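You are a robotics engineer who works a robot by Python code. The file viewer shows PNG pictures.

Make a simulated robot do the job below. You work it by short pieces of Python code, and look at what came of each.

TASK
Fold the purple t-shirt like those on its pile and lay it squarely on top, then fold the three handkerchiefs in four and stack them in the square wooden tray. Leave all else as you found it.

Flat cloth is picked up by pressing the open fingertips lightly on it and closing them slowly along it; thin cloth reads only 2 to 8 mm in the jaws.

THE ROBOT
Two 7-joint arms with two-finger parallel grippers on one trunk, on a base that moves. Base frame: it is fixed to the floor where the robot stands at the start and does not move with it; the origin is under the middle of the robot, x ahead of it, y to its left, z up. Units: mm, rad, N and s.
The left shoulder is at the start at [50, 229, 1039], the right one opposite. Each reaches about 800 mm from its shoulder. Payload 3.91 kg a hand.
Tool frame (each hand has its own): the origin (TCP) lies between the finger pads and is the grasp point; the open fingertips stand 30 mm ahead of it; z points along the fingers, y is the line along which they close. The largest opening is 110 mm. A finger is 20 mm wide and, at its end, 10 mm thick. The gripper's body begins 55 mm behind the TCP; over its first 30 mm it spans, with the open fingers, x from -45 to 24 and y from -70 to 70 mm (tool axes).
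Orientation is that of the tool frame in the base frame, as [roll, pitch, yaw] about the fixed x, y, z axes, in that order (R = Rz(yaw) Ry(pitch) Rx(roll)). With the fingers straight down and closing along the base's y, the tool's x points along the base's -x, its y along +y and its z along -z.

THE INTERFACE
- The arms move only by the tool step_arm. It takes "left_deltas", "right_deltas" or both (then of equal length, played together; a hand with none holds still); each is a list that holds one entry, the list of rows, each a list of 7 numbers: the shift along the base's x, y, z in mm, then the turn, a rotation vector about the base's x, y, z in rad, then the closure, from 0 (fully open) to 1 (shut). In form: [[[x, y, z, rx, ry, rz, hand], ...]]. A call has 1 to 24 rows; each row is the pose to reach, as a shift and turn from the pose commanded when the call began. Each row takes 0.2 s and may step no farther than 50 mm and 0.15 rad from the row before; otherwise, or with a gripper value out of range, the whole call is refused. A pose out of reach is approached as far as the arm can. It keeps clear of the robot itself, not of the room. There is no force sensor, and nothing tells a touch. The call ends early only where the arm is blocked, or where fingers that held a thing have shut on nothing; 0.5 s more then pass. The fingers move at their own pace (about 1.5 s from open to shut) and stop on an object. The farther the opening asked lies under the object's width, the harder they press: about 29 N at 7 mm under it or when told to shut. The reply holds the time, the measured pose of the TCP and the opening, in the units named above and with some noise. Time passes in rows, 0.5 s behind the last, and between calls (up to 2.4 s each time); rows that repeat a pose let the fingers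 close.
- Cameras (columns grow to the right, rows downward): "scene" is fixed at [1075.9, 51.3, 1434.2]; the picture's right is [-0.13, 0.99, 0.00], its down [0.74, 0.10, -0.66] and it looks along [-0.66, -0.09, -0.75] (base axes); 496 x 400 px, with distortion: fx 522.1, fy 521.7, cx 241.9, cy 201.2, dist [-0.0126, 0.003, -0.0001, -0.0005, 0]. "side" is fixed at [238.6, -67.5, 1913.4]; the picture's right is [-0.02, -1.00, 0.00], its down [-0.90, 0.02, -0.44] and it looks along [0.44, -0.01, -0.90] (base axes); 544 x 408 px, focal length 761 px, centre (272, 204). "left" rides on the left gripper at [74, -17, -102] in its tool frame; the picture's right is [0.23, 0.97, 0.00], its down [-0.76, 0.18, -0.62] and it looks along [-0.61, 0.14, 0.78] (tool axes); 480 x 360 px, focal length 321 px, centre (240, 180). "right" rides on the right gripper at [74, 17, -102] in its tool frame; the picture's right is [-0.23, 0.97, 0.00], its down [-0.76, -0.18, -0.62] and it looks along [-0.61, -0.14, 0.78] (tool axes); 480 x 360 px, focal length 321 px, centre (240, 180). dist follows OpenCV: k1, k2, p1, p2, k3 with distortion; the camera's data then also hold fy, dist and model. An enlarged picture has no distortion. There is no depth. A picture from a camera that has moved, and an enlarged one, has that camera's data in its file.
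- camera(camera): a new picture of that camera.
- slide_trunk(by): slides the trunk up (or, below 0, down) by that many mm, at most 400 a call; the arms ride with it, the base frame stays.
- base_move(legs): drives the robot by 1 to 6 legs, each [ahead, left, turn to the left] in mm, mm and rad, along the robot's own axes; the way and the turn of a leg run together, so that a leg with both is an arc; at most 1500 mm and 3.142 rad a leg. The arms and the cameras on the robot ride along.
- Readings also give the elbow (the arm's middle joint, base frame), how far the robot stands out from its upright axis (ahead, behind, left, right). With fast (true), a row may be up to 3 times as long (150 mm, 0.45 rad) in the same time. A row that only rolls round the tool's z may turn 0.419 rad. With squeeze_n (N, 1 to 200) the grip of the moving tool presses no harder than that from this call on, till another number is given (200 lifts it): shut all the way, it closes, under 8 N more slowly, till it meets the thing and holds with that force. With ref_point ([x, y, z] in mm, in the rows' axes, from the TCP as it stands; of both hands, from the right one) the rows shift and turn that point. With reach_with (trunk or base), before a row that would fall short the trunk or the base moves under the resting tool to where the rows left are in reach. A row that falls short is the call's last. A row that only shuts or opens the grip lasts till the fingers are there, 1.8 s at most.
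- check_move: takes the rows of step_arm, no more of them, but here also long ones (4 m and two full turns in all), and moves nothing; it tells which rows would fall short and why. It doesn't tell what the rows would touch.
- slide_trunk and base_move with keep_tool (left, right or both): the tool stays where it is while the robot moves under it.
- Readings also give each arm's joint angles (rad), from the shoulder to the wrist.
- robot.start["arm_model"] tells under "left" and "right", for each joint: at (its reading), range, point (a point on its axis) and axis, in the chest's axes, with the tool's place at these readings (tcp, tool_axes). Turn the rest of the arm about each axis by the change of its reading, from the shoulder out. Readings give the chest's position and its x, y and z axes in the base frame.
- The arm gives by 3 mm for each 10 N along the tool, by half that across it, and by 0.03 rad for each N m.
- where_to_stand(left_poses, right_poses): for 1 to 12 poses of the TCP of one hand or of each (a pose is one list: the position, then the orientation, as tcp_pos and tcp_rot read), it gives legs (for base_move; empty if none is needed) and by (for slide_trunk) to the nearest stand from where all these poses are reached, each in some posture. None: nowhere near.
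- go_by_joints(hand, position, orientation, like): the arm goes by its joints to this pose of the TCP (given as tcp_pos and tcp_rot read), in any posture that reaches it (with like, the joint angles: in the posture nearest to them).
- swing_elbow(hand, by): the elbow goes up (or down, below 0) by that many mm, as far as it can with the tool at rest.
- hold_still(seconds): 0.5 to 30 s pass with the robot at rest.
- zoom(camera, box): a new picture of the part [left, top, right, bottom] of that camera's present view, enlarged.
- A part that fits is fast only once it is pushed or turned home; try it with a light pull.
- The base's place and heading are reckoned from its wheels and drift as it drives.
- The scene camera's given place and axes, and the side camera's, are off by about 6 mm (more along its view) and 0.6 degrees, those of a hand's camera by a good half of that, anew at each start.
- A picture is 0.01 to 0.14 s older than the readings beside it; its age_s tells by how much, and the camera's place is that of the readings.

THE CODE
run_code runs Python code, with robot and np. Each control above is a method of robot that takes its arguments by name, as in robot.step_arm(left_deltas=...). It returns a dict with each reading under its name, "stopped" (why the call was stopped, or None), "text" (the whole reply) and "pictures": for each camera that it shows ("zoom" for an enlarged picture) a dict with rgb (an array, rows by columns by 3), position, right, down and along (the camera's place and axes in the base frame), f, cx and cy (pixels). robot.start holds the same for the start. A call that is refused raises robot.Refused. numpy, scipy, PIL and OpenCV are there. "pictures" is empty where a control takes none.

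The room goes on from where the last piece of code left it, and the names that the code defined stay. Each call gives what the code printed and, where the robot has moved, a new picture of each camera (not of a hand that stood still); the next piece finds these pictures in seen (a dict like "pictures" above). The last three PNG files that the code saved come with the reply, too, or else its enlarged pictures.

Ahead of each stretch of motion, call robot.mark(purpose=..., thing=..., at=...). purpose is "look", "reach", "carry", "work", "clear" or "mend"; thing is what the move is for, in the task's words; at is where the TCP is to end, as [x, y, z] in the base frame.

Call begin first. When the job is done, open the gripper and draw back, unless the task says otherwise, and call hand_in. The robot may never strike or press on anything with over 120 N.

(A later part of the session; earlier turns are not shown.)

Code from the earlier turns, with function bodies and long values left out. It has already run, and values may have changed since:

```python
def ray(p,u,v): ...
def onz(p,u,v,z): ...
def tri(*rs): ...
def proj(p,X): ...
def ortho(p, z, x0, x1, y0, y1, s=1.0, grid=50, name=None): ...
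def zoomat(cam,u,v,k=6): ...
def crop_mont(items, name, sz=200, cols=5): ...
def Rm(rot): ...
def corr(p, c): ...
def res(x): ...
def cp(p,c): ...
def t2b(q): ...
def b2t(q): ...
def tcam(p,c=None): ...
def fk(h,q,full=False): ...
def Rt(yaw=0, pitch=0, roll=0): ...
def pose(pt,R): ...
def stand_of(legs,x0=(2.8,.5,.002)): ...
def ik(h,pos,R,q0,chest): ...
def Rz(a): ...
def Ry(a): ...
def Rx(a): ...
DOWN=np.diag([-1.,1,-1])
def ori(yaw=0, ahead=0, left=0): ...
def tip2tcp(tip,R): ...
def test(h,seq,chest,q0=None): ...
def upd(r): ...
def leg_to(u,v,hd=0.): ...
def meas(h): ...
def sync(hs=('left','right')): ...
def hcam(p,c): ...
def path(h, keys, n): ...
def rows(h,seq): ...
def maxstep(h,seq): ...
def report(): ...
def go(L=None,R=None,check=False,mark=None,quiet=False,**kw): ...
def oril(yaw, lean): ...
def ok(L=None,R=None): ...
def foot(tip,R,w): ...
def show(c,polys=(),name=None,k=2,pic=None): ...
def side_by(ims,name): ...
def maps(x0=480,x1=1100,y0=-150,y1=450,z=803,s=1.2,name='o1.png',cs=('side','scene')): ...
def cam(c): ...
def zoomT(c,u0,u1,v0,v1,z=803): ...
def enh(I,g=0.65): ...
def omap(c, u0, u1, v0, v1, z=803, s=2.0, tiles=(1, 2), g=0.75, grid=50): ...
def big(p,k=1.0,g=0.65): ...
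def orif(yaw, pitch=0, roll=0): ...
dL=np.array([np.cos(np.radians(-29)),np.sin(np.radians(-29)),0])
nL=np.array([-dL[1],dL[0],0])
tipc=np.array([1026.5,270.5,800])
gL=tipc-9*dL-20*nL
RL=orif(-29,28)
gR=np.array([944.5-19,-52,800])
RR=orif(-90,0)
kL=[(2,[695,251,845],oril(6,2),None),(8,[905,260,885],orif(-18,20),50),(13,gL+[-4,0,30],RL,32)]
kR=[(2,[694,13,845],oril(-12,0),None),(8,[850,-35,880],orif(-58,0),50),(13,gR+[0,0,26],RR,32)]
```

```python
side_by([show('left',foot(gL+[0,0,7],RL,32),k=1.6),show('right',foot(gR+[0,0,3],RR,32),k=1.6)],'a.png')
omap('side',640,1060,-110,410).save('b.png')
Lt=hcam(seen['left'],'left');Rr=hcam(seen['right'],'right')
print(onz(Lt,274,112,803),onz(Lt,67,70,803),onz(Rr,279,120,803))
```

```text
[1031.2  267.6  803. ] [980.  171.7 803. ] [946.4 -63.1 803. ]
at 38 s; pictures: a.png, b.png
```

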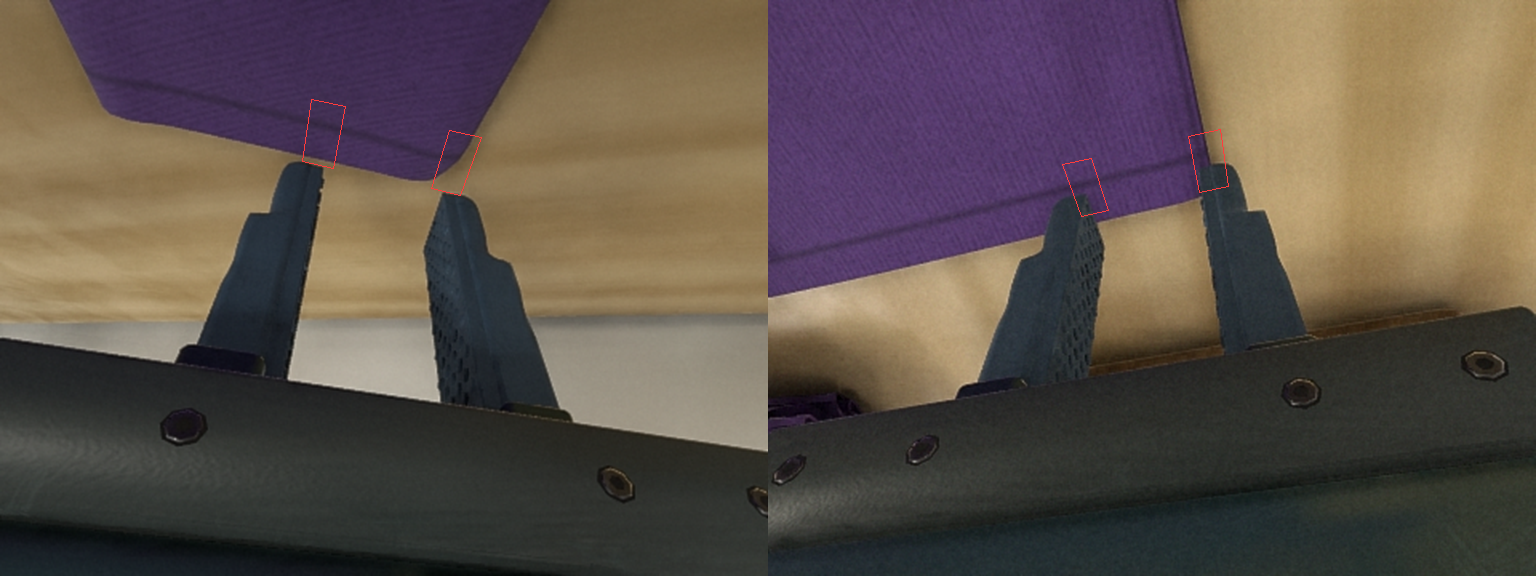

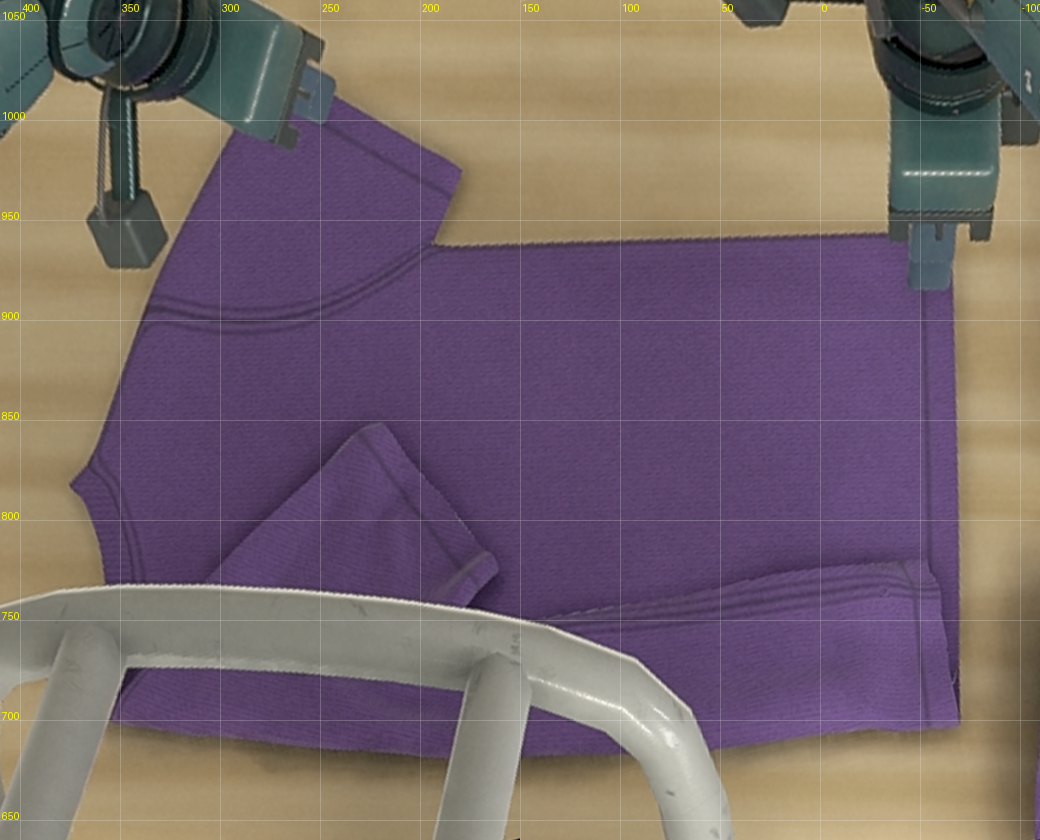

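```python
gL=gL-1.5*nL
kL=[(3,gL+[0,0,4],None,None)];kR=[(3,gR+[0,0,-1.5],None,None)]
if ok(kL,kR): r=go(kL,kR,mark=('reach','purple t-shirt'))
```

```text
None ["left joints allow a turn about the tool's z of: [2.967, -2.967]", "right joints allow a turn about the tool's z of: [4.014, -1.92]"]
left tip [1008.   255.6  807.9] err [-0.2 -0.5  3.9] rot err 0.2 w 31.5 q [1.452, 0.337, -1.833, 0.887, 1.644, -0.777, 0.061]
right tip [926.1 -52.2 800. ] err [ 0.6 -0.2  1.5] rot err 0.3 w 31.7 q [1.475, 0.3, -1.819, 0.813, -1.445, 1.311, -1.072]
at 39 s; pictures: scene, right, left, side
```

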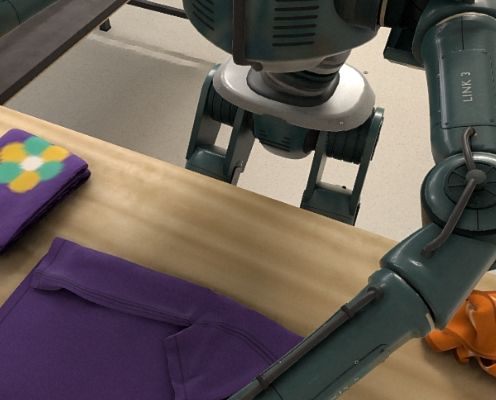

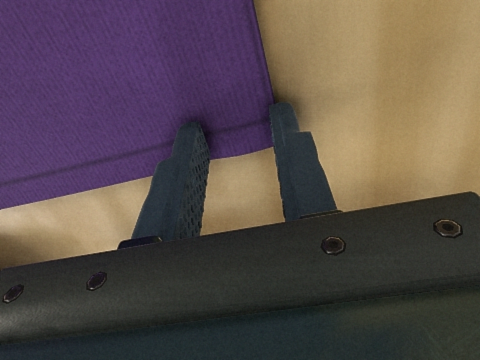

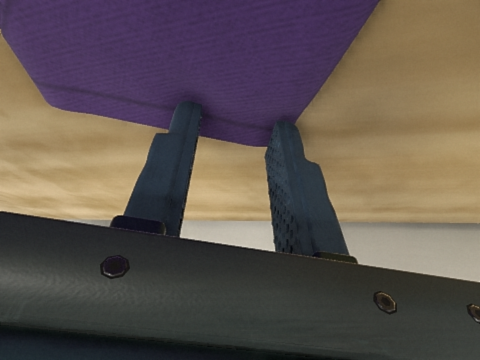

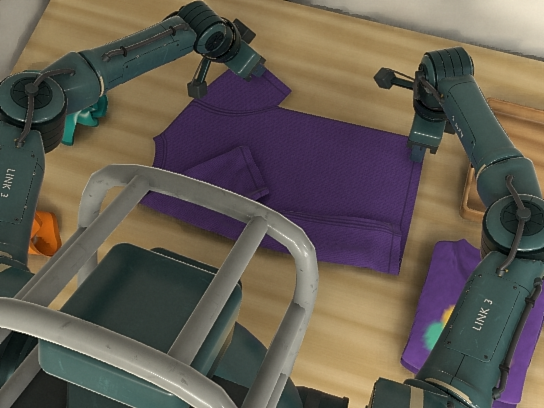

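```python
kL=[(1,gL+[0,0,4],None,32),(6,gL-12*nL+[0,0,4],None,0),(8,None,None,0)]
kR=[(1,gR+[0,0,-3],None,32),(6,gR+[-13,0,-3],None,0),(8,None,None,0)]
r=go(kL,kR,mark=('work','purple t-shirt'))
a=robot.zoom(camera='left',box=[140,40,340,190])['pictures']['zoom'];b=robot.zoom(camera='right',box=[140,40,340,190])['pictures']['zoom']
side_by([big(a,1.3),big(b,1.3)],'a.png');omap('side',640,1060,-110,410).save('b.png')
```

```text
None ["left joints allow a turn about the tool's z of: [2.967, -2.967]", "right joints allow a turn about the tool's z of: [4.014, -1.92]"]
left tip [1002.6  245.4  807.6] err [ 0.2 -0.1  3.6] rot err 0.3 w 2.9 q [1.461, 0.332, -1.845, 0.922, 1.613, -0.773, 0.119]
right tip [912.8 -51.6 799.6] err [0.3 0.4 2.6] rot err 0.3 w 5.7 q [1.485, 0.353, -1.827, 0.932, -1.461, 1.295, -1.005]
at 41 s; pictures: scene, right, left, side, a.png, b.png
```

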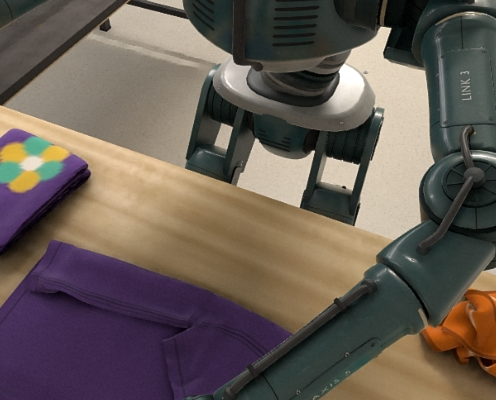

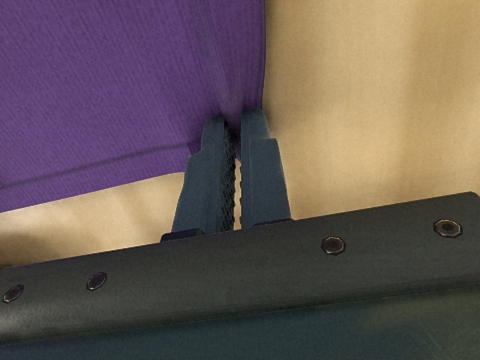

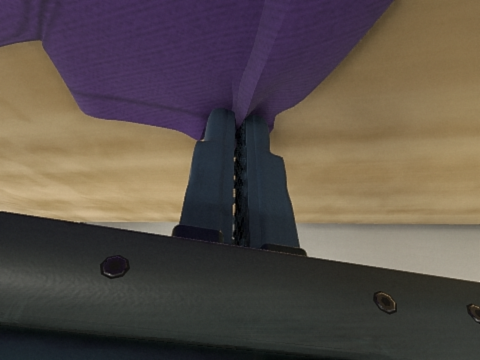

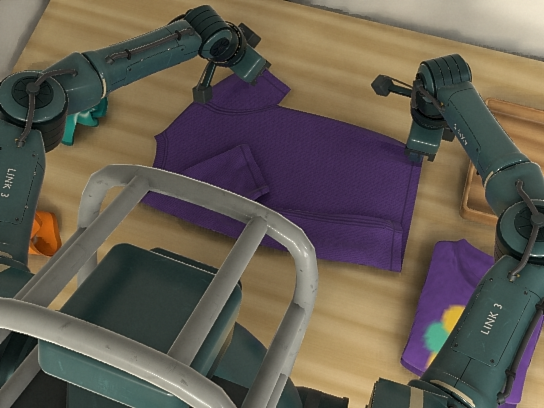

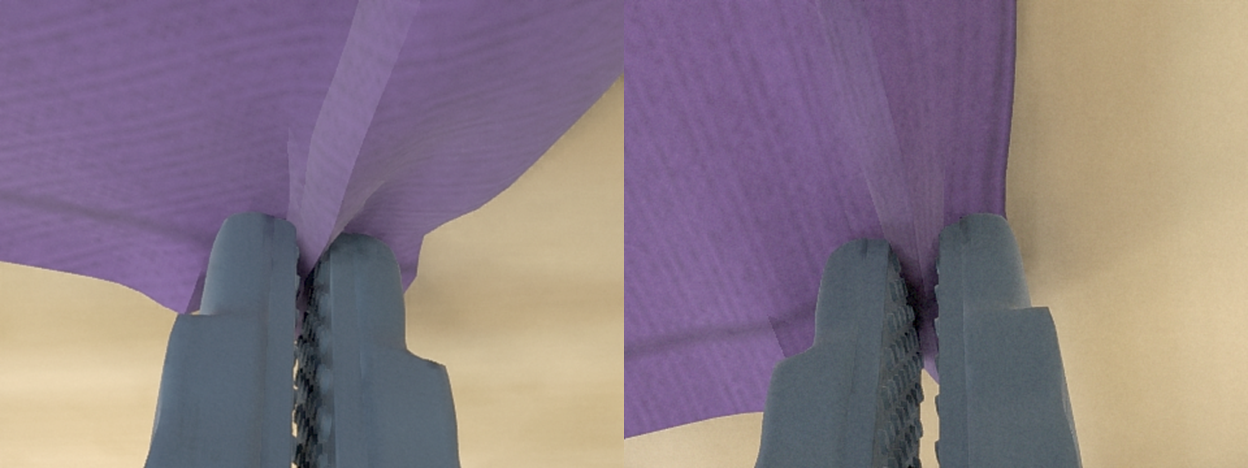

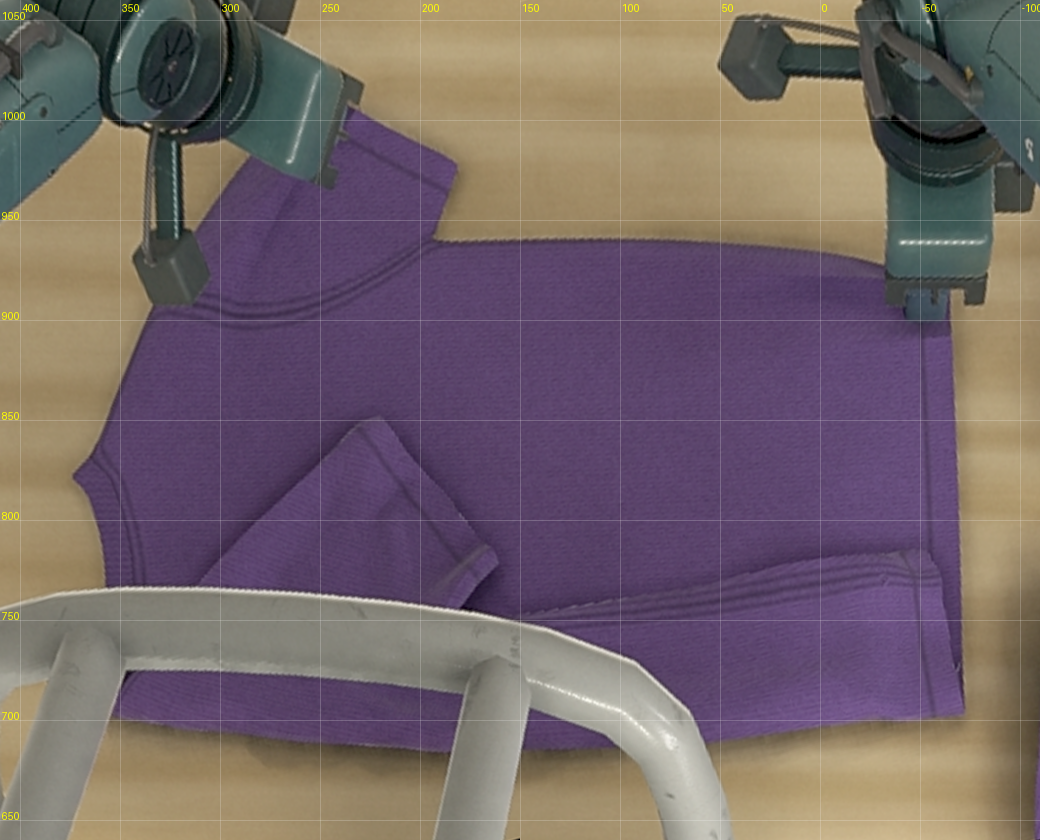

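```python
kL=[(4,[978,248,862],orif(-52,26,6),None),(9,[890,250,912],orif(-86,20,16),None),(14,[800,250,892],orif(-119,14,27),None),(19,[752,250,828],orif(-151,8,36),None)]
kR=[(4,[908,-51,817],orif(-90,0,7),None),(9,[885,-50,838],orif(-90,0,17),None),(14,[858,-50,834],orif(-90,0,28),None),(19,[842,-50,816],orif(-90,0,38),None)]
if ok(kL,kR):
    r=go(kL,kR,mark=('work','purple t-shirt'))
    omap('side',640,960,-110,410).save('a.png');omap('scene',640,900,-110,410).save('b.png')
```

```text
None ["left joints allow a turn about the tool's z of: [1.047, -5.236]", "right joints allow a turn about the tool's z of: [3.84, -3.491]"]
left tip [751.6 250.  829.6] err [-0.4 -0.   1.6] rot err 0.4 w 2.9 q [1.459, 1.002, -1.85, 1.965, 1.653, -0.646, -1.847]
right tip [842.1 -50.8 816.6] err [ 0.1 -0.8  0.6] rot err 0.3 w 5.7 q [1.566, 0.754, -2.035, 1.957, -2.501, 1.035, 0.021]
at 45 s; pictures: scene, right, left, side, a.png, b.png
```

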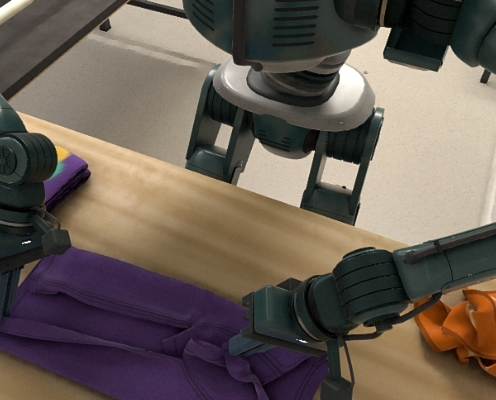

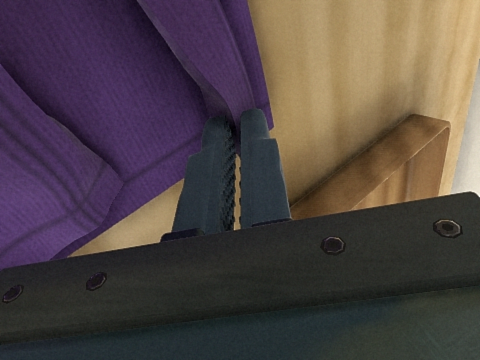

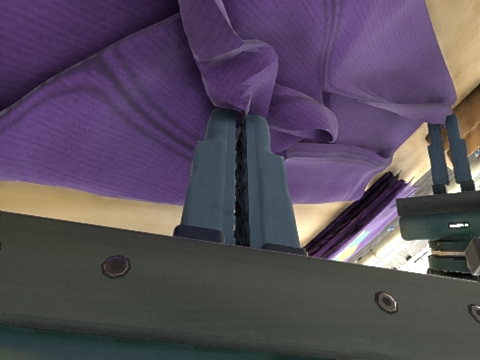

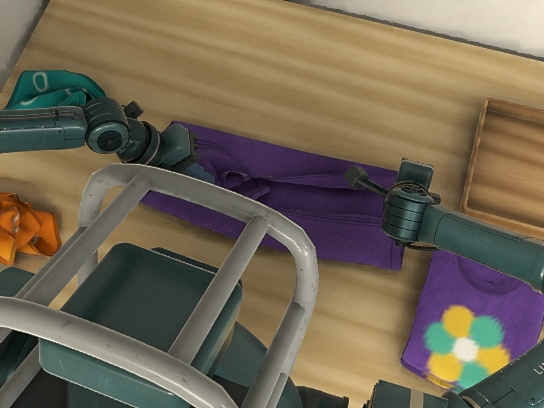

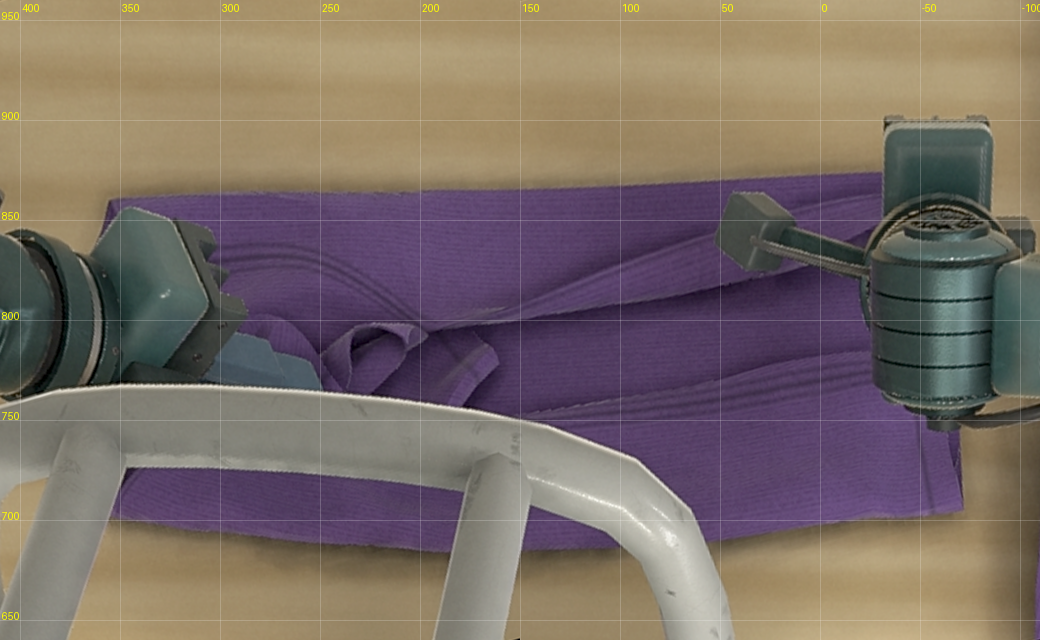

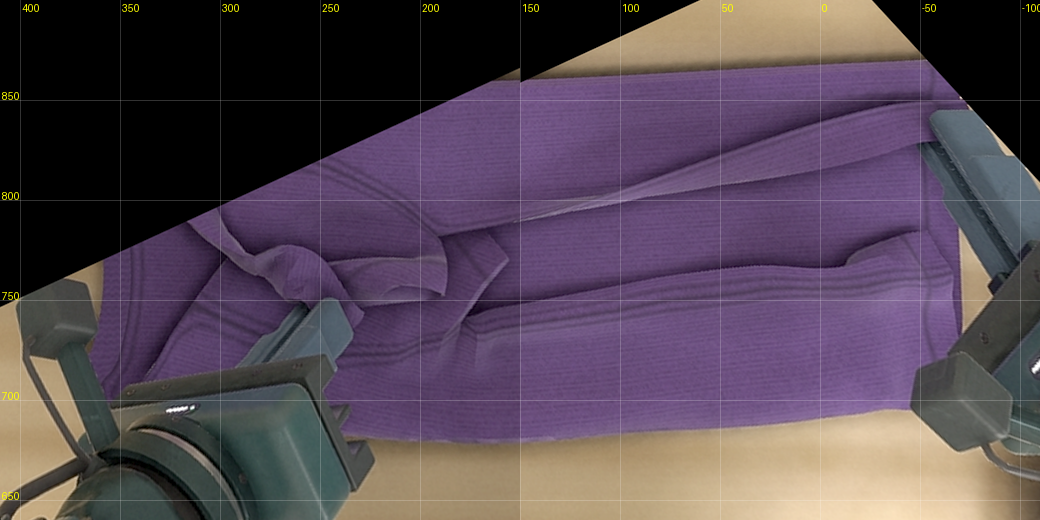

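```python
kL=[(2,[750,251,822],orif(-151,6,28),12),(5,[730,259,816],orif(-151,2,12),14),(9,[698,272,816],orif(-151,0,0),14),(13,[690,290,900],orif(-125,0,0),30)]
kR=[(2,[841,-50,814],orif(-90,0,28),14),(5,[825,-50,811.5],orif(-90,0,12),14),(9,[795,-50,811.5],orif(-90,0,0),14),(13,[765,-45,890],orif(-65,0,0),30)]
if ok(kL,kR):
    r=go(kL,kR,mark=('clear','purple t-shirt'))
    omap('side',640,960,-110,410).save('a.png');omap('scene',640,900,-110,410).save('b.png')
```

```text
None ["left joints allow a turn about the tool's z of: [2.094, -3.84]", "right joints allow a turn about the tool's z of: [4.014, -1.92]"]
left tip [689.3 290.3 901.5] err [-0.7  0.3  1.5] rot err 0.3 w 29.9 q [1.843, 0.806, -1.908, 2.135, 1.653, -1.354, -0.888]
right tip [764.8 -45.1 891.4] err [-0.2 -0.1  1.4] rot err 0.1 w 29.9 q [1.787, 0.717, -1.904, 1.822, -1.457, 1.349, -0.949]
at 48 s; pictures: scene, right, left, side, a.png, b.png
```

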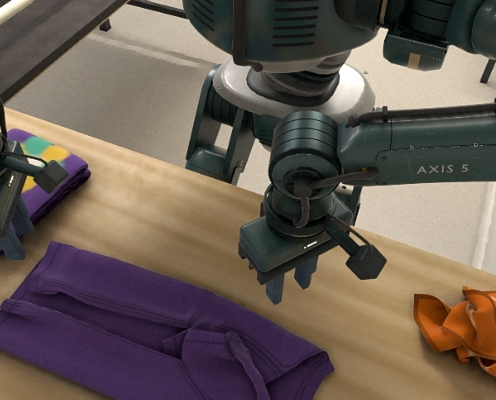

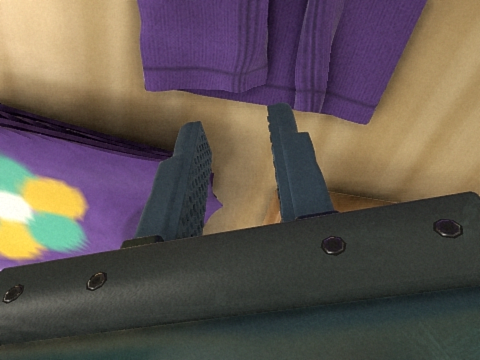

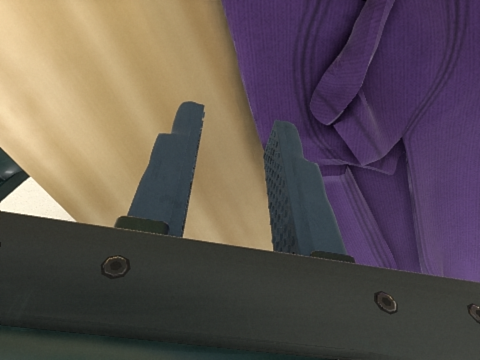

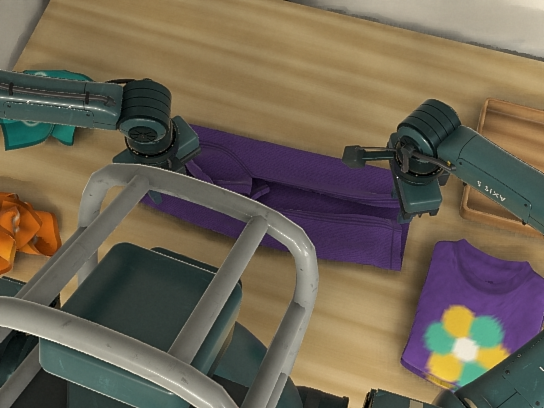

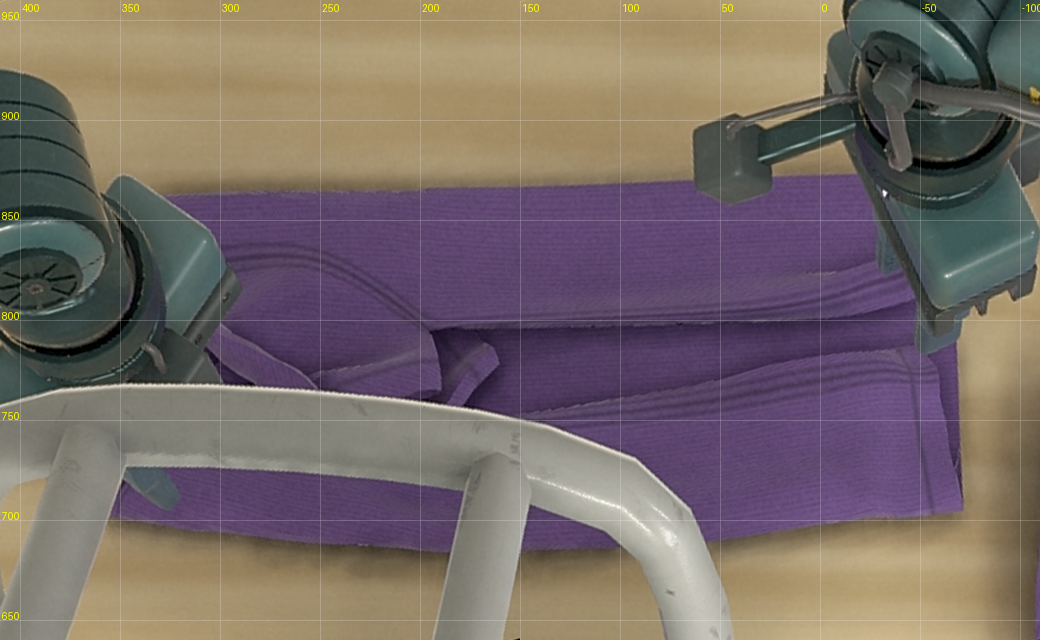

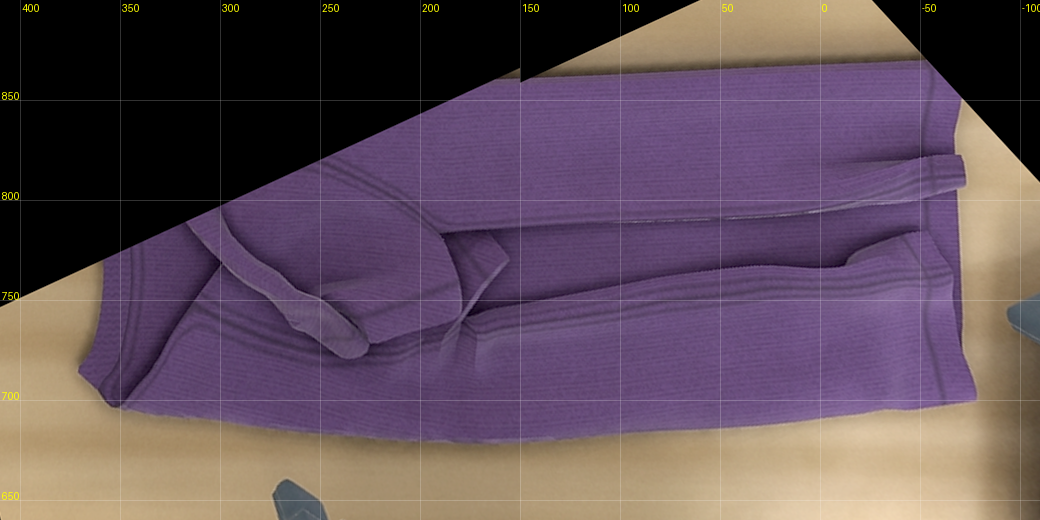

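```python
Rr=hcam(seen['right'],'right')
enh(ortho(Rr,807,670,910,-110,40,3.5,grid=25)).save('a.png')
def chk(L=None,R=None):
    ks={h:k for h,k in(('left',L),('right',R)) if k};n=max(k[-1][0] for k in ks.values())
    seq={h:path(h,k,n) for h,k in ks.items()}
    print({h:maxstep(h,s) for h,s in seq.items()},robot.check_move(**{h+'_deltas':[rows(h,s)] for h,s in seq.items()})['text'])
for nm,(yl,pl,pr) in dict(out=(-180,-24,26),inn=(0,22,38)).items():
    sg=-1 if yl else 1
    kL=[(4,[800,120,900],orif(-150 if yl else -60,pl/2),40),(7,[858,-42,835],orif(yl,pl),40),(9,[858,-42,805],None,None),(12,[856,20,900],orif(yl,pl,0),0),(16,[852,160,960],orif(yl,pl,-15*sg),0),(20,[849,270,900],orif(yl,pl,-25*sg),0),(23,[847,317,825],orif(yl,pl,-32*sg),0)]
    kR=[(4,[700,-45,880],orif(0,pr),40),(7,[724,-45,835],orif(0,pr),40),(9,[724,-45,805],None,None),(12,[722,20,900],orif(0,pr,0),0),(16,[718,160,960],orif(0,pr,-15),0),(20,[715,270,900],orif(0,pr,-25),0),(23,[713,317,825],orif(0,pr,-32),0)]
    print(nm);chk(kL,kR)
```

```text
out
{'left': (np.float64(74.9), 0.188), 'right': (np.float64(48.4), 0.303)} right hand would fall short: row 20, 21, 22, 23 (row 20: joint 2 at its end (1 is at the shoulder); short by 14.0 mm and 0.017 rad; no clear posture reaches the last pose from here; it does with the base 0.0 mm ahead and 200.0 to the left; with reach_with the robot looks for a place from which the rows are in reach)
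inn
{'left': (np.float64(77.2), 0.354), 'right': (np.float64(48.4), 0.324)} right hand would fall short: row 4, 20, 21, 22, 23 (row 4: joint 4 at its end (1 is at the shoulder); short by 3.0 mm and 0.052 rad; no clear posture reaches the last pose from here; it does with the base 0.0 mm ahead and 100.0 to the left; it does with the tool turned by [0.227, -0.279, 0.384] rad about the base axes; with reach_with the robot looks for a place from which the rows are in reach)
at 48 s; pictures: scene, side, a.png
```

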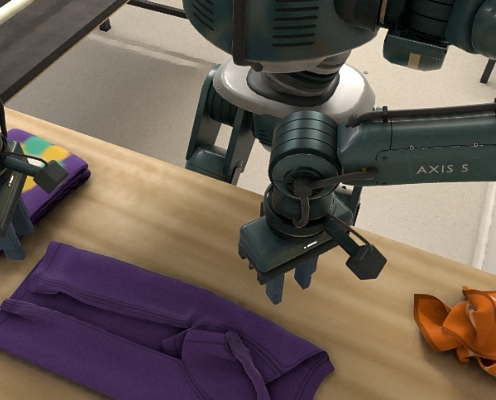

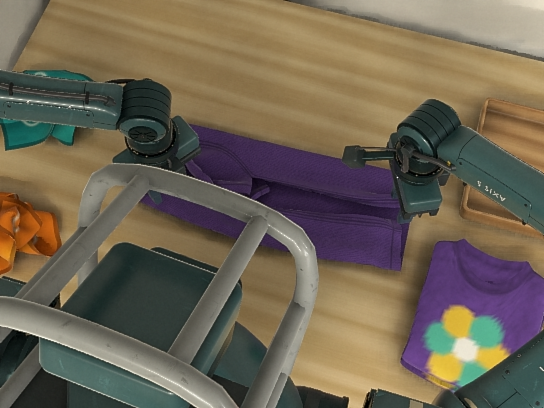

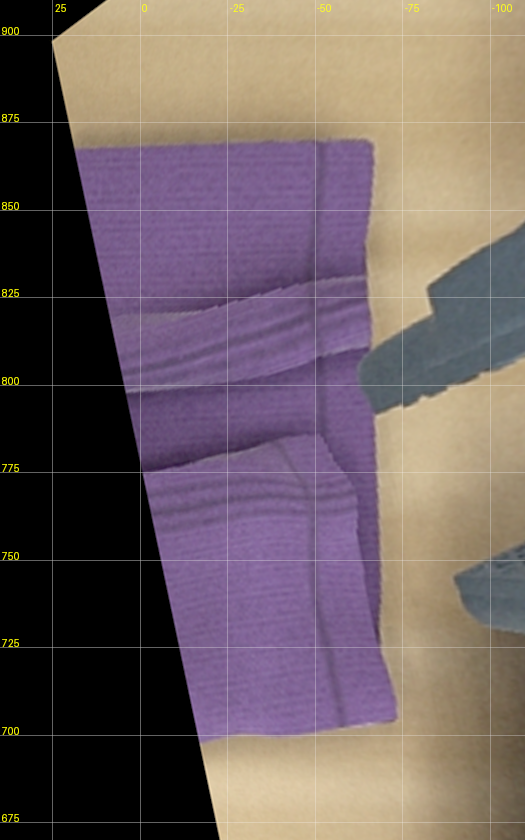

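```python
def chk(L=None,R=None):
    ks={h:k for h,k in(('left',L),('right',R)) if k};n=max(k[-1][0] for k in ks.values())
    seq={h:path(h,k,n) for h,k in ks.items()};st=max(1,int(np.ceil(n/24)))
    print({h:maxstep(h,s) for h,s in seq.items()},robot.check_move(**{h+'_deltas':[rows(h,s[::-1][::st][::-1])] for h,s in seq.items()})['text'][:420])
for pl,pr,pl2,pr2,ro in [(-24,26,-10,12,10),(-24,26,-10,12,0),(-24,26,0,5,15),(-24,26,-20,26,0),(-24,26,0,5,25)]:
    yl=-180
    kL=[(4,[800,120,900],orif(-150,pl/2),40),(7,[858,-42,835],orif(yl,pl),40),(9,[858,-42,805],None,None),(12,[856,20,900],orif(yl,pl,0),0),(16,[852,160,950],orif(yl,(pl+pl2)/2,ro/2),0),(20,[849,270,895],orif(yl,pl2,ro*.8),0),(23,[847,315,825],orif(yl,pl2,ro),0)]
    kR=[(4,[710,-45,880],orif(-20,pr),40),(7,[724,-45,835],orif(0,pr),40),(9,[724,-45,805],None,None),(12,[722,20,900],orif(0,pr,0),0),(16,[718,160,950],orif(0,(pr+pr2)/2,-ro/2),0),(20,[715,270,895],orif(0,pr2,-ro*.8),0),(23,[713,315,825],orif(0,pr2,-ro),0)]
    print(pl,pr,pl2,pr2,ro);chk(kL,kR)
```

```text
-24 26 -10 12 10
{'left': (np.float64(74.9), 0.188), 'right': (np.float64(48.8), 0.225)} right hand would fall short: row 23 (row 23: joint 2 at its end (1 is at the shoulder); short by 27.0 mm and 0.017 rad; no clear posture reaches the last pose from here; it does with the base 71.0 mm ahead and 71.0 to the left; with reach_with the robot looks for a place from which the rows are in reach)
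-24 26 -10 12 0
{'left': (np.float64(74.9), 0.188), 'right': (np.float64(48.8), 0.225)} every row is in reach
-24 26 0 5 15
{'left': (np.float64(74.9), 0.188), 'right': (np.float64(48.8), 0.225)} right hand would fall short: row 22, 23 (row 22: joint 2 at its end (1 is at the shoulder); short by 30.0 mm and 0.017 rad; no clear posture reaches the last pose from here; it does with the base 71.0 mm ahead and 71.0 to the left and the trunk moved by 150.0; with reach_with the robot looks for a place from which the rows are in reach)
-24 26 -20 26 0
{'left': (np.float64(74.9), 0.188), 'right': (np.float64(48.8), 0.225)} every row is in reach
-24 26 0 5 25
{'left': (np.float64(74.9), 0.188), 'right': (np.float64(48.8), 0.225)} right hand would fall short: row 20, 21, 22, 23 (row 20: joint 2 at its end (1 is at the shoulder); short by 9.0 mm and 0.017 rad; no clear posture reaches the last pose from here; it does with the base 0.0 mm ahead and 100.0 to the left and the trunk moved by -300.0; with reach_with the robot looks for a place from which the rows are in reach)
at 48 s; pictures: scene, side
```

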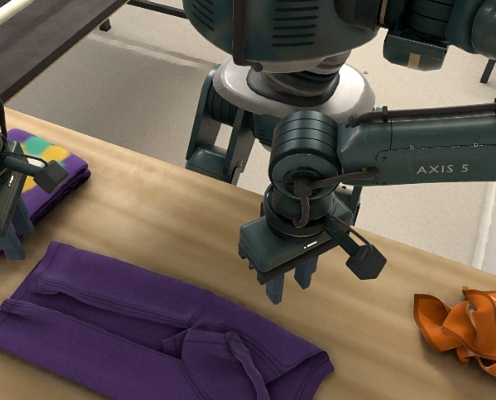

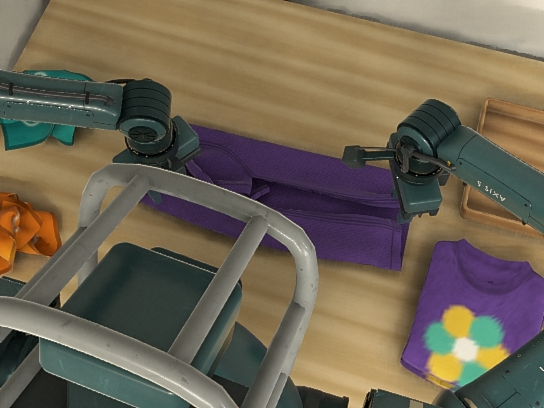

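```python
gL=np.array([858,-37.,800]);gR=np.array([725,-41.,800]);RL=orif(-180,-24);RR=orif(0,26)
kL=[(6,[815,150,905],orif(-152,-12),42),(12,gL+[0,8,45],RL,42),(15,gL+[0,0,5],None,None)]
kR=[(9,gR+[-3,0,60],RR,42),(12,gR+[0,0,35],None,None),(15,gR+[0,0,3.5],None,None)]
if ok(kL,kR):
    r=go(kL,kR,mark=('reach','purple t-shirt'))
    side_by([enh(show('left',k=1.5,pic=cam('left'))),enh(show('right',k=1.5,pic=cam('right')))],'a.png')
```

```text
None ["left joints allow a turn about the tool's z of: [1.222, -4.887]", "right joints allow a turn about the tool's z of: [2.443, -1.92]"]
left tip [857.7 -37.4 808.6] err [-0.3 -0.4  3.6] rot err 0.3 w 41.9 q [1.491, -0.386, -1.96, 0.819, 1.333, -1.131, -1.789]
right tip [724.8 -41.3 805.1] err [-0.2 -0.3  1.6] rot err 0.4 w 42.4 q [1.67, 0.773, -2.178, 2.253, -2.381, 1.145, -1.398]
at 52 s; pictures: scene, right, left, side, a.png
```

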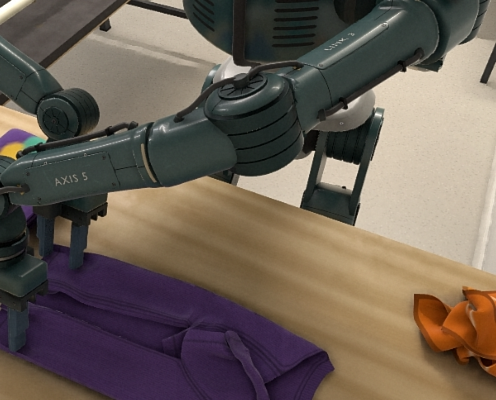

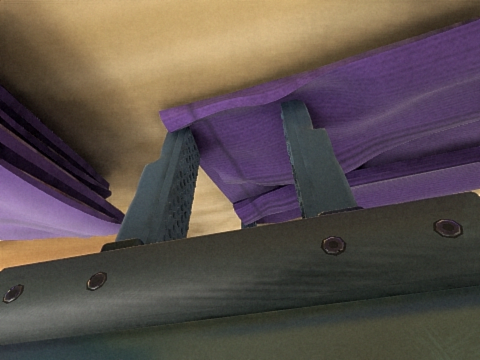

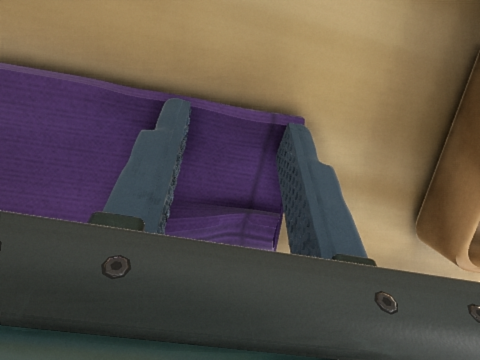

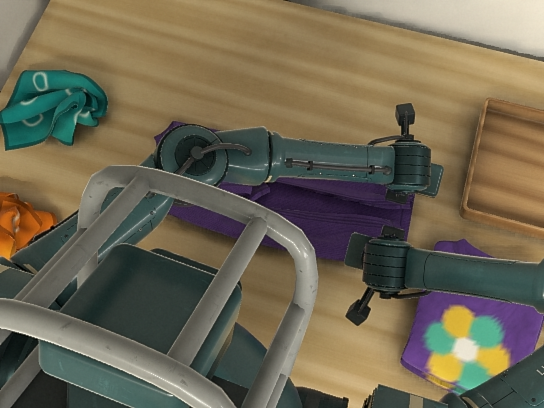

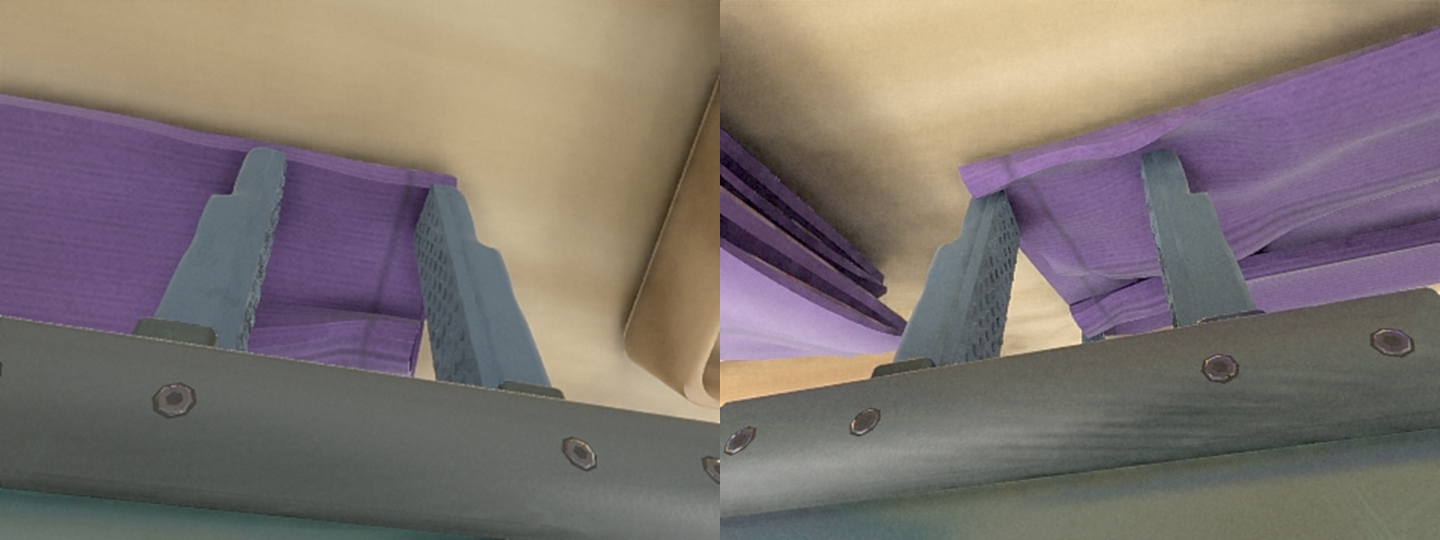

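```python
kL=[(1,gL+[0,0,5],None,42),(8,gL+[0,16,5],None,0),(10,None,None,0)]
kR=[(1,gR+[0,0,2.3],None,42),(8,gR+[0,16,2.3],None,0),(10,None,None,0)]
r=go(kL,kR,mark=('work','purple t-shirt'))
def hands(name='a.png',box=[120,30,360,210],k=1.4):
    side_by([big(robot.zoom(camera=c,box=box)['pictures']['zoom'],k) for c in('left','right')],name)
hands();omap('side',640,960,-110,410).save('b.png');omap('scene',640,900,-110,410).save('c.png')
```

```text
None ["left joints allow a turn about the tool's z of: [1.222, -4.887]", "right joints allow a turn about the tool's z of: [2.443, -1.92]"]
left tip [857.2 -22.4 809.1] err [-0.8 -1.4  4.1] rot err 0.6 w 7.5 q [1.518, -0.328, -1.984, 0.916, 1.335, -1.112, -1.749]
right tip [725.3 -25.3 804.9] err [ 0.3 -0.3  2.6] rot err 0.2 w 7.3 q [1.649, 0.717, -2.154, 2.232, -2.367, 1.166, -1.367]
at 60 s; pictures: scene, right, left, side, a.png, b.png, c.png
```

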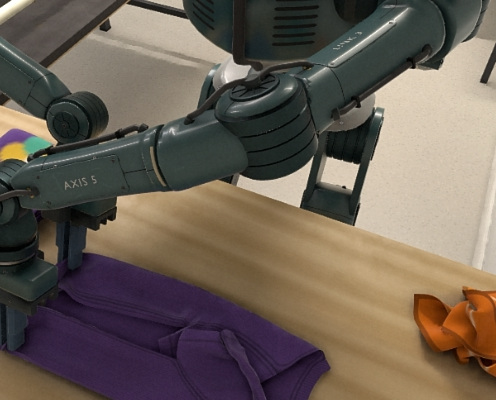

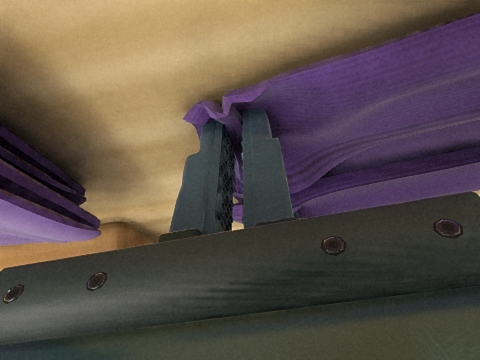

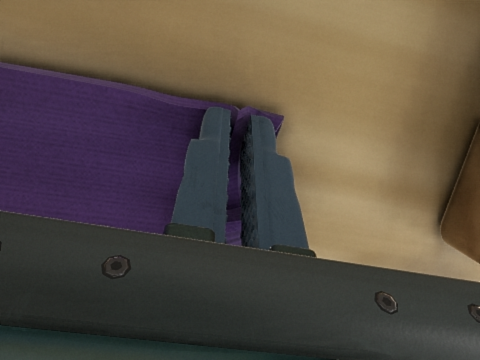

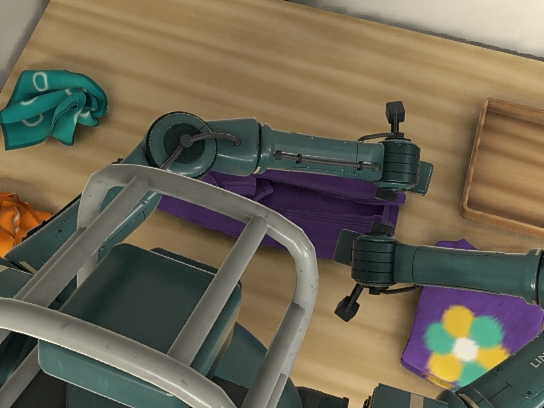

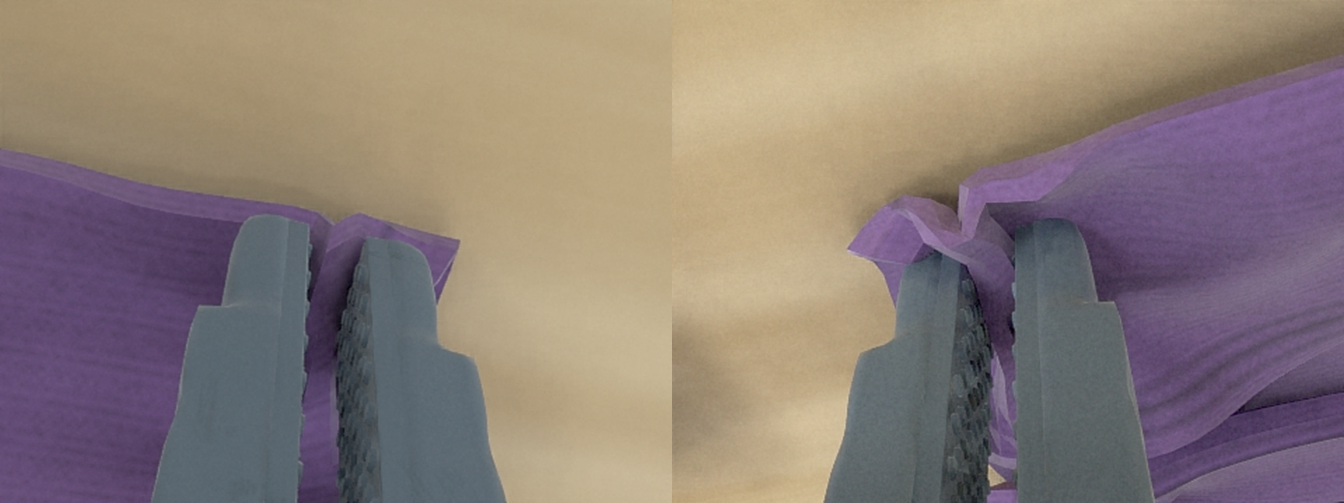

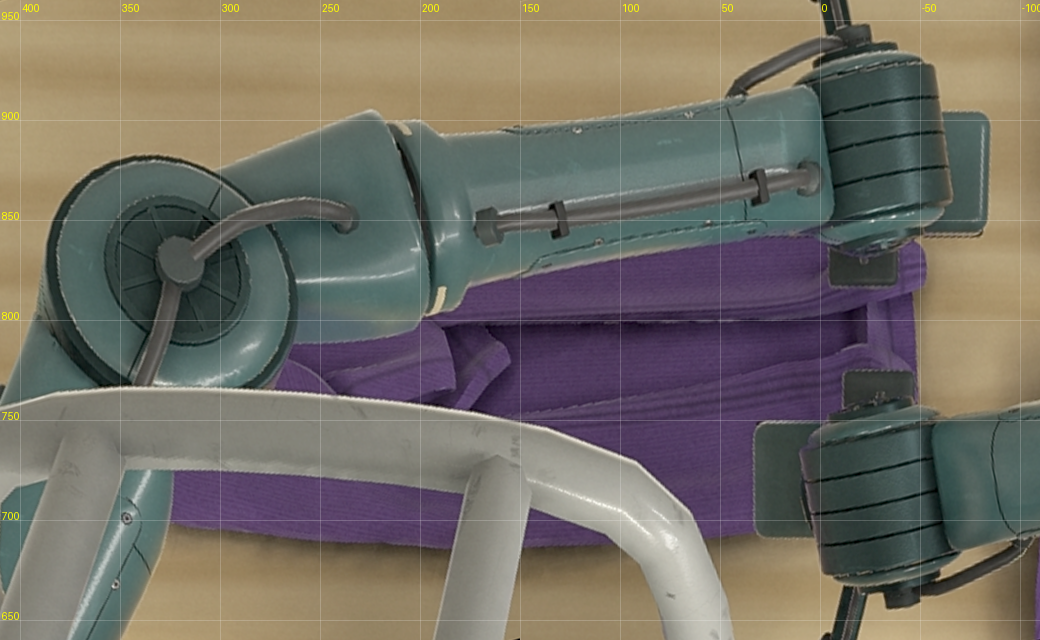

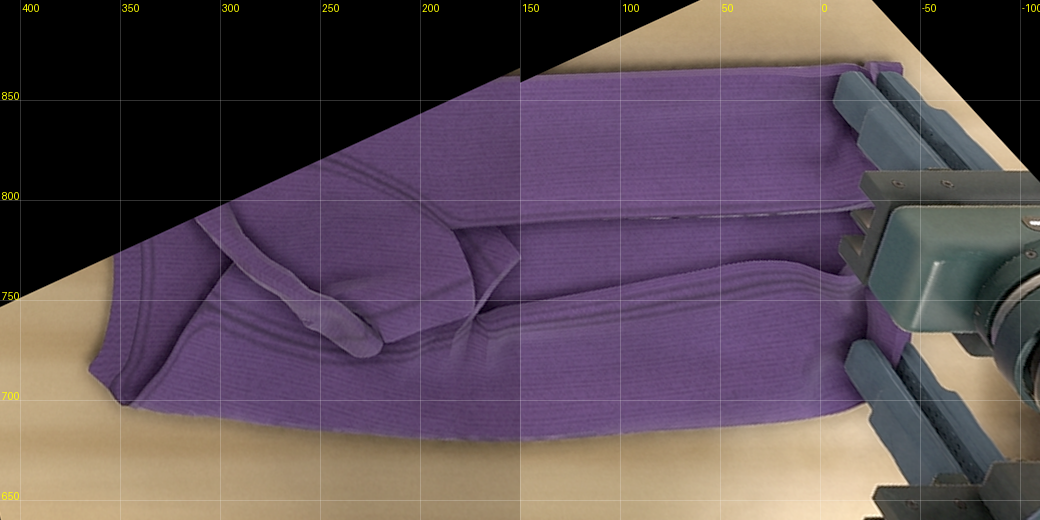

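```python
kL=[(4,[856,15,885],orif(-180,-24,0),None),(7,[854,90,942],None,None),(10,[852,170,955],orif(-180,-22,4),None),(13,[849,245,915],None,None),(17,[847,296,832],orif(-180,-20,8),None)]
kR=[(4,[723,13,885],orif(0,26,0),None),(7,[721,89,942],None,None),(10,[719,169,955],orif(0,26,-3),None),(13,[716,244,915],None,None),(17,[714,295,832],orif(0,26,-3),None)]
if ok(kL,kR):
    r=go(kL,kR,mark=('work','purple t-shirt'))
    omap('side',640,960,50,410,s=2.5).save('b.png');omap('scene',640,900,50,410,s=2.5).save('c.png')
```

```text
None ["left joints allow a turn about the tool's z of: [1.047, -5.061]", "right joints allow a turn about the tool's z of: [4.712, -1.745]"]
left tip [846.1 295.9 833.4] err [-0.9 -0.1  1.4] rot err 0.3 w 7.5 q [1.679, 0.74, -2.007, 1.773, 1.292, -0.922, -1.955]
right tip [714.2 294.8 833. ] err [ 0.2 -0.2  1. ] rot err 0.4 w 7.0 q [1.641, -0.368, -1.951, 1.424, -1.894, 1.34, -1.269]
at 64 s; pictures: scene, right, left, side, b.png, c.png
```

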